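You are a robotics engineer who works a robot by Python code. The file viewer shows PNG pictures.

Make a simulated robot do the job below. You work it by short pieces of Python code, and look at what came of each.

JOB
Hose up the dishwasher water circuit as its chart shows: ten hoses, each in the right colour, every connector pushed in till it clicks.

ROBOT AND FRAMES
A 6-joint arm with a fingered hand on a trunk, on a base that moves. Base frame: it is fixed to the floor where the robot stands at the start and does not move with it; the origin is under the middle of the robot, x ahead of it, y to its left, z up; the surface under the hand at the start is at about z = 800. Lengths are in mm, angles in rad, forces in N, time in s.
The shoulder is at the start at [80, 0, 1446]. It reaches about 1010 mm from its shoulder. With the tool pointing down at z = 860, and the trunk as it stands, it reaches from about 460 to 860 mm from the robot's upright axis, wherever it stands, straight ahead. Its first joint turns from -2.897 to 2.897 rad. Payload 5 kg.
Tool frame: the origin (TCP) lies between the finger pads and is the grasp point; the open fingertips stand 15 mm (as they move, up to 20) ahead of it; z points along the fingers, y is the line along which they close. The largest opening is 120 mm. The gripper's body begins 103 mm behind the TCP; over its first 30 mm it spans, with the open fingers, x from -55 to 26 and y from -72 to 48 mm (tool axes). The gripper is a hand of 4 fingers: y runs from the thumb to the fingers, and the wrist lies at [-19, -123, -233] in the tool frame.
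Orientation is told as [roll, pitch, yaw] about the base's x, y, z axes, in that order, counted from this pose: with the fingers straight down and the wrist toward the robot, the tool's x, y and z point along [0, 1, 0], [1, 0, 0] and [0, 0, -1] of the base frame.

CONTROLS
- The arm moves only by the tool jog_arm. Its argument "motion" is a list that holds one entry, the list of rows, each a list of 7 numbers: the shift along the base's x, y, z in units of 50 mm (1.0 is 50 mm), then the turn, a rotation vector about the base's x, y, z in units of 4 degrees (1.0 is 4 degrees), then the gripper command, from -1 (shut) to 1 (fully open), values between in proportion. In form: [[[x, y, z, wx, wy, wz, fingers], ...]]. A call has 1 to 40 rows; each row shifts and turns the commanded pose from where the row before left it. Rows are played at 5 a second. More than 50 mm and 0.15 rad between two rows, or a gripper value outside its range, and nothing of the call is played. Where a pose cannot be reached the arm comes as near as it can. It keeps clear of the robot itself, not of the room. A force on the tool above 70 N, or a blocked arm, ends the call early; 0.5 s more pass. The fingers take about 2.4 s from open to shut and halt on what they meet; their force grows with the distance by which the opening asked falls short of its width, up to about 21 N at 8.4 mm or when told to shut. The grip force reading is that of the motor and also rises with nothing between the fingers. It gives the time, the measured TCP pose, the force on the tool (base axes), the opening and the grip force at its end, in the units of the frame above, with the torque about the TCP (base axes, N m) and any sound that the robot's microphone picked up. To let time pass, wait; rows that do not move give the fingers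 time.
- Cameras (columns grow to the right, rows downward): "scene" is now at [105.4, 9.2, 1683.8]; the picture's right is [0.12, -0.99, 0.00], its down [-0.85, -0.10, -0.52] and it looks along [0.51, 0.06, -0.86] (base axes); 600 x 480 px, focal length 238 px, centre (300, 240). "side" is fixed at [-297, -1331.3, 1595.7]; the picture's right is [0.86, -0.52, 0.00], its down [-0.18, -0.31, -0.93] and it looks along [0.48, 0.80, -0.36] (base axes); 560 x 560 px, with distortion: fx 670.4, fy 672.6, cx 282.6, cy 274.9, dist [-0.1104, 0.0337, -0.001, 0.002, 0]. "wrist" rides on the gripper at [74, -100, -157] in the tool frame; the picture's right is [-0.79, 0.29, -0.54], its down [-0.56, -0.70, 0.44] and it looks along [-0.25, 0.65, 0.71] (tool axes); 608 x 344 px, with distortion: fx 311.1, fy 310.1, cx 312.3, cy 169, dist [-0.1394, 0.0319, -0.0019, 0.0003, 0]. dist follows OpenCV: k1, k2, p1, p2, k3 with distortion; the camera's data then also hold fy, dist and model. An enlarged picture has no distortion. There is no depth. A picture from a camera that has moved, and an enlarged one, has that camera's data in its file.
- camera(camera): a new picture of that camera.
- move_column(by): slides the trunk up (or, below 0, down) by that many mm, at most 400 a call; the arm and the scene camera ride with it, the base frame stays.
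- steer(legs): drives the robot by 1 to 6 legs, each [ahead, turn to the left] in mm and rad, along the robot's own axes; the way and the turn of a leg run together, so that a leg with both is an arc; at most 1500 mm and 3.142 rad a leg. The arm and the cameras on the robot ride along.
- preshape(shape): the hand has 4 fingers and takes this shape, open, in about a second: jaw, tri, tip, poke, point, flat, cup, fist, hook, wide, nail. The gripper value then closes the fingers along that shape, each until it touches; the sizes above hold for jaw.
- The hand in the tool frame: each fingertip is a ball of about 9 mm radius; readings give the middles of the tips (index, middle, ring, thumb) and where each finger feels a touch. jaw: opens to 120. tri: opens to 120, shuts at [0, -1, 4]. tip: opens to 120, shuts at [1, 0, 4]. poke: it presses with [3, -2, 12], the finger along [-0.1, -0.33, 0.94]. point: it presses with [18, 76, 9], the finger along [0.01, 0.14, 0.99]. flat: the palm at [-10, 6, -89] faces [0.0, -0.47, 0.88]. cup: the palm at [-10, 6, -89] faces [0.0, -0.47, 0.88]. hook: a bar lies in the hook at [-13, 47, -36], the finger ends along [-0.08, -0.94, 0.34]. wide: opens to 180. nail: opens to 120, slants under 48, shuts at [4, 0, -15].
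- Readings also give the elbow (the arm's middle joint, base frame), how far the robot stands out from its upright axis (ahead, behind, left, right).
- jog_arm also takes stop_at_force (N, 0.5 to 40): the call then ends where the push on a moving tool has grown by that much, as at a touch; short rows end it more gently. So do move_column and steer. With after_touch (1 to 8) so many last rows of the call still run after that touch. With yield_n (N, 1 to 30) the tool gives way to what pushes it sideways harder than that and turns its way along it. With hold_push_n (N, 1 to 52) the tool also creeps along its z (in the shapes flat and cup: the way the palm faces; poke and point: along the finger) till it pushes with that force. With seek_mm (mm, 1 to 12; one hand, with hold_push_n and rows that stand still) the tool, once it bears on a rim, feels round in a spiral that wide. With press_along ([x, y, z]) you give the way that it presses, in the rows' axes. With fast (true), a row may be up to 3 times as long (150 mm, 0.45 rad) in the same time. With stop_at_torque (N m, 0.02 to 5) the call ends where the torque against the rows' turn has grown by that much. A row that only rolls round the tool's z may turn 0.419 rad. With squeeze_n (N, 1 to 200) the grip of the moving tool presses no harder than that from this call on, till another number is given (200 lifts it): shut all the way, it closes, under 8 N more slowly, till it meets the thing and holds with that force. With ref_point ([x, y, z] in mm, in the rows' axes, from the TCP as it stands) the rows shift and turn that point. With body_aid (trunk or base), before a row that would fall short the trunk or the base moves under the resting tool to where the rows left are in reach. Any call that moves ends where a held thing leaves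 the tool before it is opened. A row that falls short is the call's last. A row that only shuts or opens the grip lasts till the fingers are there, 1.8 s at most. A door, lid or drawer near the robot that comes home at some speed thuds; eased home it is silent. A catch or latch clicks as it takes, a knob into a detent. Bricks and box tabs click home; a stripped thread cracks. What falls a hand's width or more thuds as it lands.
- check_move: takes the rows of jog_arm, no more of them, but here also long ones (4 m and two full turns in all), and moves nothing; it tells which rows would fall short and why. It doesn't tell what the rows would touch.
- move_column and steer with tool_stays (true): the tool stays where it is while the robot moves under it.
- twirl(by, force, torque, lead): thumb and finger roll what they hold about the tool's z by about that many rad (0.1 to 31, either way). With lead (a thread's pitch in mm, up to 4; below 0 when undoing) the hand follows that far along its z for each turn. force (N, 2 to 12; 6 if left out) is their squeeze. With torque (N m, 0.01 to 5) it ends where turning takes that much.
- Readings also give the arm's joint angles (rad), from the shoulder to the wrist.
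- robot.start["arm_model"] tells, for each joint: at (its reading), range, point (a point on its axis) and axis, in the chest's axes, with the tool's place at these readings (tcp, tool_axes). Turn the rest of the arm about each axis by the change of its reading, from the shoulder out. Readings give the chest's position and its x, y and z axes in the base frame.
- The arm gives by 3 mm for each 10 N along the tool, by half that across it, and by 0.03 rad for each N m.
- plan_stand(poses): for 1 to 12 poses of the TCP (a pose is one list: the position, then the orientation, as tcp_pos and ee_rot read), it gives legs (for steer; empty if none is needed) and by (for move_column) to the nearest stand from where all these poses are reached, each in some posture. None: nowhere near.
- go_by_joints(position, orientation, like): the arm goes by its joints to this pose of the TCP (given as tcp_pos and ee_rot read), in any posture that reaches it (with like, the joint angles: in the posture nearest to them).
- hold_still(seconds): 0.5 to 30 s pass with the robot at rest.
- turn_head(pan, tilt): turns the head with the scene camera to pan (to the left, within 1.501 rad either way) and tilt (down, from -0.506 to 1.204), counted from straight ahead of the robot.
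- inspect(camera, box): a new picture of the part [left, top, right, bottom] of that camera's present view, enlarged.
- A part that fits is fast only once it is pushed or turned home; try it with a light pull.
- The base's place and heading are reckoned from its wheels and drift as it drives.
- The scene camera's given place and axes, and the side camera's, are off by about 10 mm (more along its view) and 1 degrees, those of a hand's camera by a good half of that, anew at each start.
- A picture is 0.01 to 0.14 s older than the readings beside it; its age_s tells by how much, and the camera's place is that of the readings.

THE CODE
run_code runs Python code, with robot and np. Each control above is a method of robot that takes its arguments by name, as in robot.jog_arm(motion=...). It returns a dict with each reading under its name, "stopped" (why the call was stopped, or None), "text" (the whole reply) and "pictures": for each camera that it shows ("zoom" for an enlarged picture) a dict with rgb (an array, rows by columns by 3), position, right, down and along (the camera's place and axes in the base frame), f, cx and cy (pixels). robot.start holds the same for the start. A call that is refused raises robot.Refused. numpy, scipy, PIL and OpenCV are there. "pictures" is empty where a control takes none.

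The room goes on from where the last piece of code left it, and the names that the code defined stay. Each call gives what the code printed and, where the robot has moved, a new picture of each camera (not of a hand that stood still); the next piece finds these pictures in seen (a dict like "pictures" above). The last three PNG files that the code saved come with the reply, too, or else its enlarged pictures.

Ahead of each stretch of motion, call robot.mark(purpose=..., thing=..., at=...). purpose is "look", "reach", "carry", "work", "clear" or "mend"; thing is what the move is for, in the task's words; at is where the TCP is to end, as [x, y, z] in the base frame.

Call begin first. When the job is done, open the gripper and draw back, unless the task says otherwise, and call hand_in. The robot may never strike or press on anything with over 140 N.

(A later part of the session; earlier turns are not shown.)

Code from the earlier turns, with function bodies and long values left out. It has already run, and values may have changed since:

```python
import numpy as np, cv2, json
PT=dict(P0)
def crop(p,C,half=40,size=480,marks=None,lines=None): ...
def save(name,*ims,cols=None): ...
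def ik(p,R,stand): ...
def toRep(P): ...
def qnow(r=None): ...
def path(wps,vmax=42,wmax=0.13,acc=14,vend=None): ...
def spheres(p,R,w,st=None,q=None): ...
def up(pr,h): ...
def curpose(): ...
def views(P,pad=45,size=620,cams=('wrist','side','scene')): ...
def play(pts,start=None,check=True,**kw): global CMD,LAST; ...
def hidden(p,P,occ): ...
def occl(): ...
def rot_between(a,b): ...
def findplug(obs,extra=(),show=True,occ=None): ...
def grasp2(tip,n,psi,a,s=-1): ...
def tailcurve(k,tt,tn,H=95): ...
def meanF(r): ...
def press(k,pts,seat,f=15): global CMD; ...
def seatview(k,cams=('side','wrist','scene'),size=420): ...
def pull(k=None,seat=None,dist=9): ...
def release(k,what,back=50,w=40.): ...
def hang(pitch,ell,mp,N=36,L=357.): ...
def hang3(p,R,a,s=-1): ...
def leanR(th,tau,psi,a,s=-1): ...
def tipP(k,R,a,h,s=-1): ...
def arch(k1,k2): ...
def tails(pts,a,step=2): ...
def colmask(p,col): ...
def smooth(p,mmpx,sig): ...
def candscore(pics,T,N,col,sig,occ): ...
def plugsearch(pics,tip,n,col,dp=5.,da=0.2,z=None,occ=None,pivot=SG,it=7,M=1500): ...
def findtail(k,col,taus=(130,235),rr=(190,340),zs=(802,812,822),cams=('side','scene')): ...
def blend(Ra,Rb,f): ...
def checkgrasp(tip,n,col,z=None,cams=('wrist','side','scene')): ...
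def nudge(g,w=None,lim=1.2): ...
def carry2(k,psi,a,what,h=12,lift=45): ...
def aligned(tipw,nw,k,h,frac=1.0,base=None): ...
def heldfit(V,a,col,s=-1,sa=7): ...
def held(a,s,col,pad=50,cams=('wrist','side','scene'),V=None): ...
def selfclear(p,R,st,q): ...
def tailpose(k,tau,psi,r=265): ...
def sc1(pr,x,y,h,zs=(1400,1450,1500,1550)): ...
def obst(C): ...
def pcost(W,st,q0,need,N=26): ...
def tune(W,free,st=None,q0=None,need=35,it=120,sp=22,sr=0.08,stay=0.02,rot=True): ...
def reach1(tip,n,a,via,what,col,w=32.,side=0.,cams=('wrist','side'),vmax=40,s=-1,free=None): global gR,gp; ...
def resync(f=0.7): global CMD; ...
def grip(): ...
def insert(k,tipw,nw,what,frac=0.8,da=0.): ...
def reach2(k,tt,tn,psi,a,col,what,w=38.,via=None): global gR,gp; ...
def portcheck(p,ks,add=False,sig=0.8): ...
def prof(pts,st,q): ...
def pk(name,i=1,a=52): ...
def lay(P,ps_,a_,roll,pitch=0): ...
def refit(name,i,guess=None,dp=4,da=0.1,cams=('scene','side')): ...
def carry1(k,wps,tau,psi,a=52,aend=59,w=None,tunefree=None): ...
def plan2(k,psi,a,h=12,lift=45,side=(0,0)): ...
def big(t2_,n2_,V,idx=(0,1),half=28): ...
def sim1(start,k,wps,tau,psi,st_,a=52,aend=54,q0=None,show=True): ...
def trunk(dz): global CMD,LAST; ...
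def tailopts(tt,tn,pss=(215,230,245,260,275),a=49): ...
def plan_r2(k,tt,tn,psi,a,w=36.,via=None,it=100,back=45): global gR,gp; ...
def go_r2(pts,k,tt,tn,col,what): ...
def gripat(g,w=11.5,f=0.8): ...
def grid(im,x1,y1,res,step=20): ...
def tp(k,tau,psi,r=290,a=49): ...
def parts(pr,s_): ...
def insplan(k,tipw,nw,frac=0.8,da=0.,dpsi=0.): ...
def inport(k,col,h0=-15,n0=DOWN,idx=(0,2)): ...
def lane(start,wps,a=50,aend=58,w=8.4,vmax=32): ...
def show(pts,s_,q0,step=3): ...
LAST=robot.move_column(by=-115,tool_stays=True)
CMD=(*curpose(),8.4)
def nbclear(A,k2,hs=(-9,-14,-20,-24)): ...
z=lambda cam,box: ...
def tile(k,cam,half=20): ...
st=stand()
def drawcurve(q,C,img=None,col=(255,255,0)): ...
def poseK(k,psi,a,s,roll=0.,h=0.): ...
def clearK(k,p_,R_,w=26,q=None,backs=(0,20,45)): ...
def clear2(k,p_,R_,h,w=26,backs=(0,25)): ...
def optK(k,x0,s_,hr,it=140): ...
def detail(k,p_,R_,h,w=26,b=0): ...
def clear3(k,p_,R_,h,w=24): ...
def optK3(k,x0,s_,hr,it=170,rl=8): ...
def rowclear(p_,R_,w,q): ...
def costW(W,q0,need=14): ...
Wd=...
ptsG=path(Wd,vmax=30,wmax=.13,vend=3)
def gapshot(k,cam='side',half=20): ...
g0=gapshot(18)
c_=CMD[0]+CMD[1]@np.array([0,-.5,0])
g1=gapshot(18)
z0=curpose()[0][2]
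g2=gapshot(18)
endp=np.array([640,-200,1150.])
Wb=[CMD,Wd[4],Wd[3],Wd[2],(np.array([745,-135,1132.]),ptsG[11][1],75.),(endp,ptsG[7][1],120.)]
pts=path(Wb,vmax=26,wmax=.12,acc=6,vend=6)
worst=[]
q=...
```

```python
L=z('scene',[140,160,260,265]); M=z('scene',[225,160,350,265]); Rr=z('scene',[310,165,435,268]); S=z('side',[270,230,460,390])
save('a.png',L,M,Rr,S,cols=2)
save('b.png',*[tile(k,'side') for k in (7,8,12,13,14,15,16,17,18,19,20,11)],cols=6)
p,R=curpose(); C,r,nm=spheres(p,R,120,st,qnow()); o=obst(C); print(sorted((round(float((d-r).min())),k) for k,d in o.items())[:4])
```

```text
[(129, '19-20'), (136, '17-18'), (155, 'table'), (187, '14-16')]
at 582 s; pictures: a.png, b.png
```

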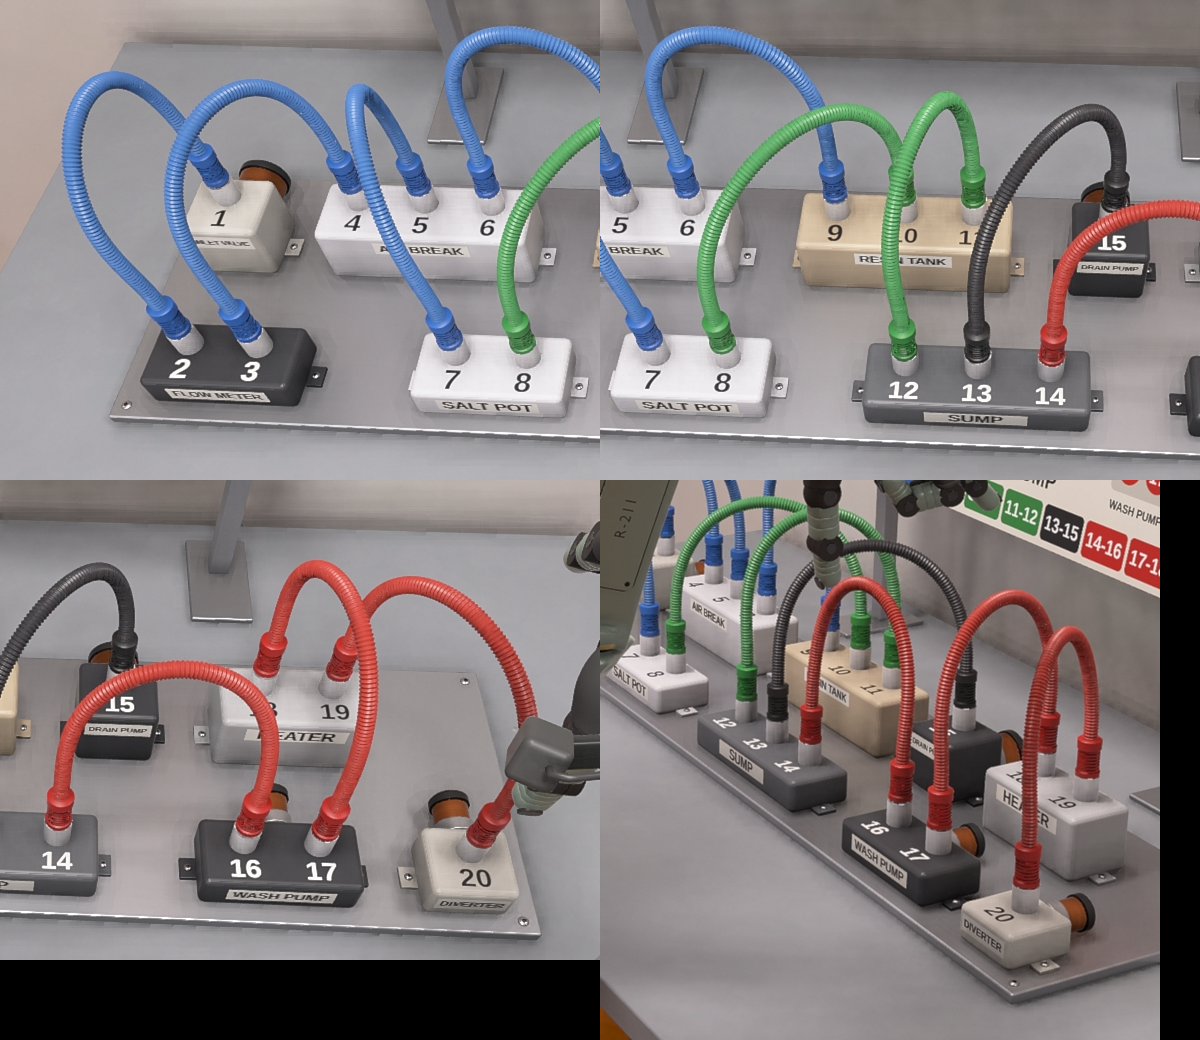

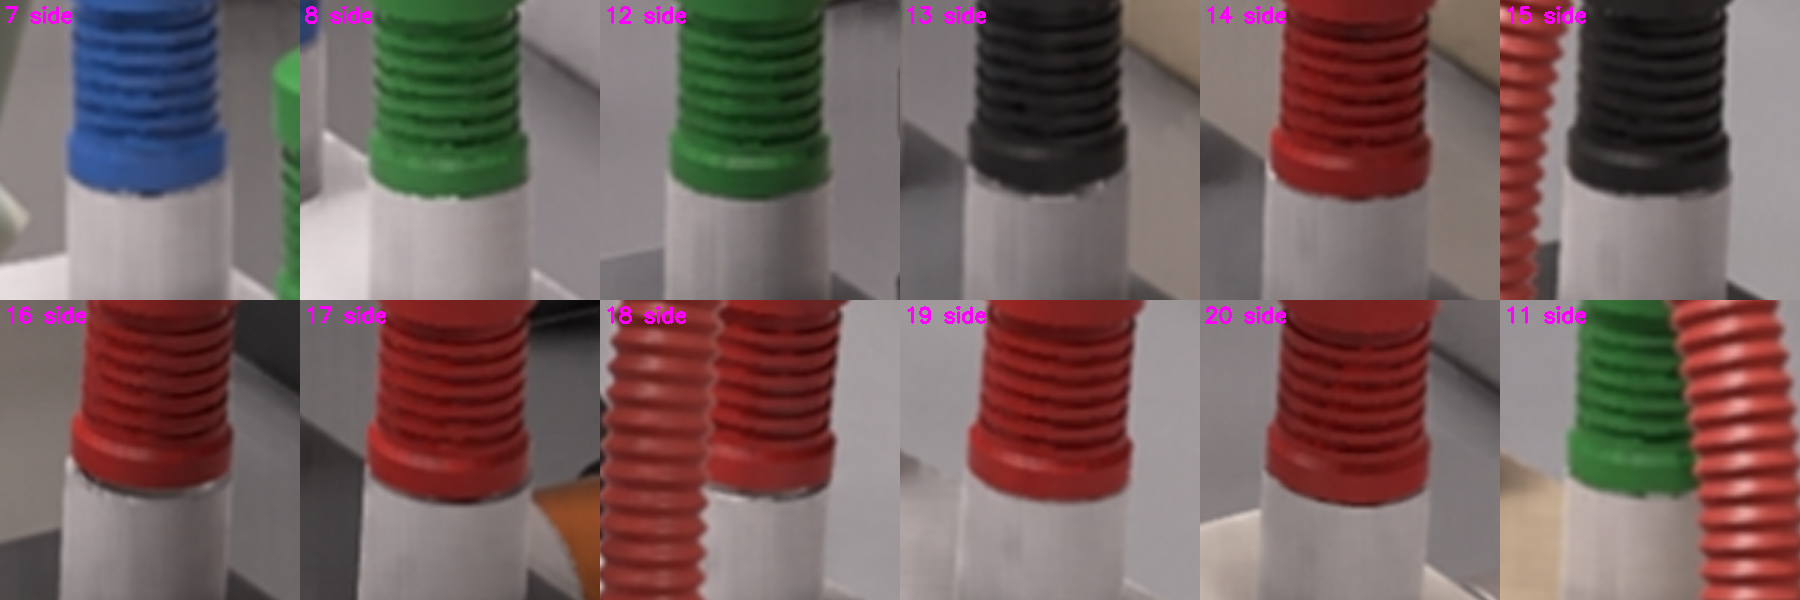

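Request:
hand_in()

```text
Handed in.
```

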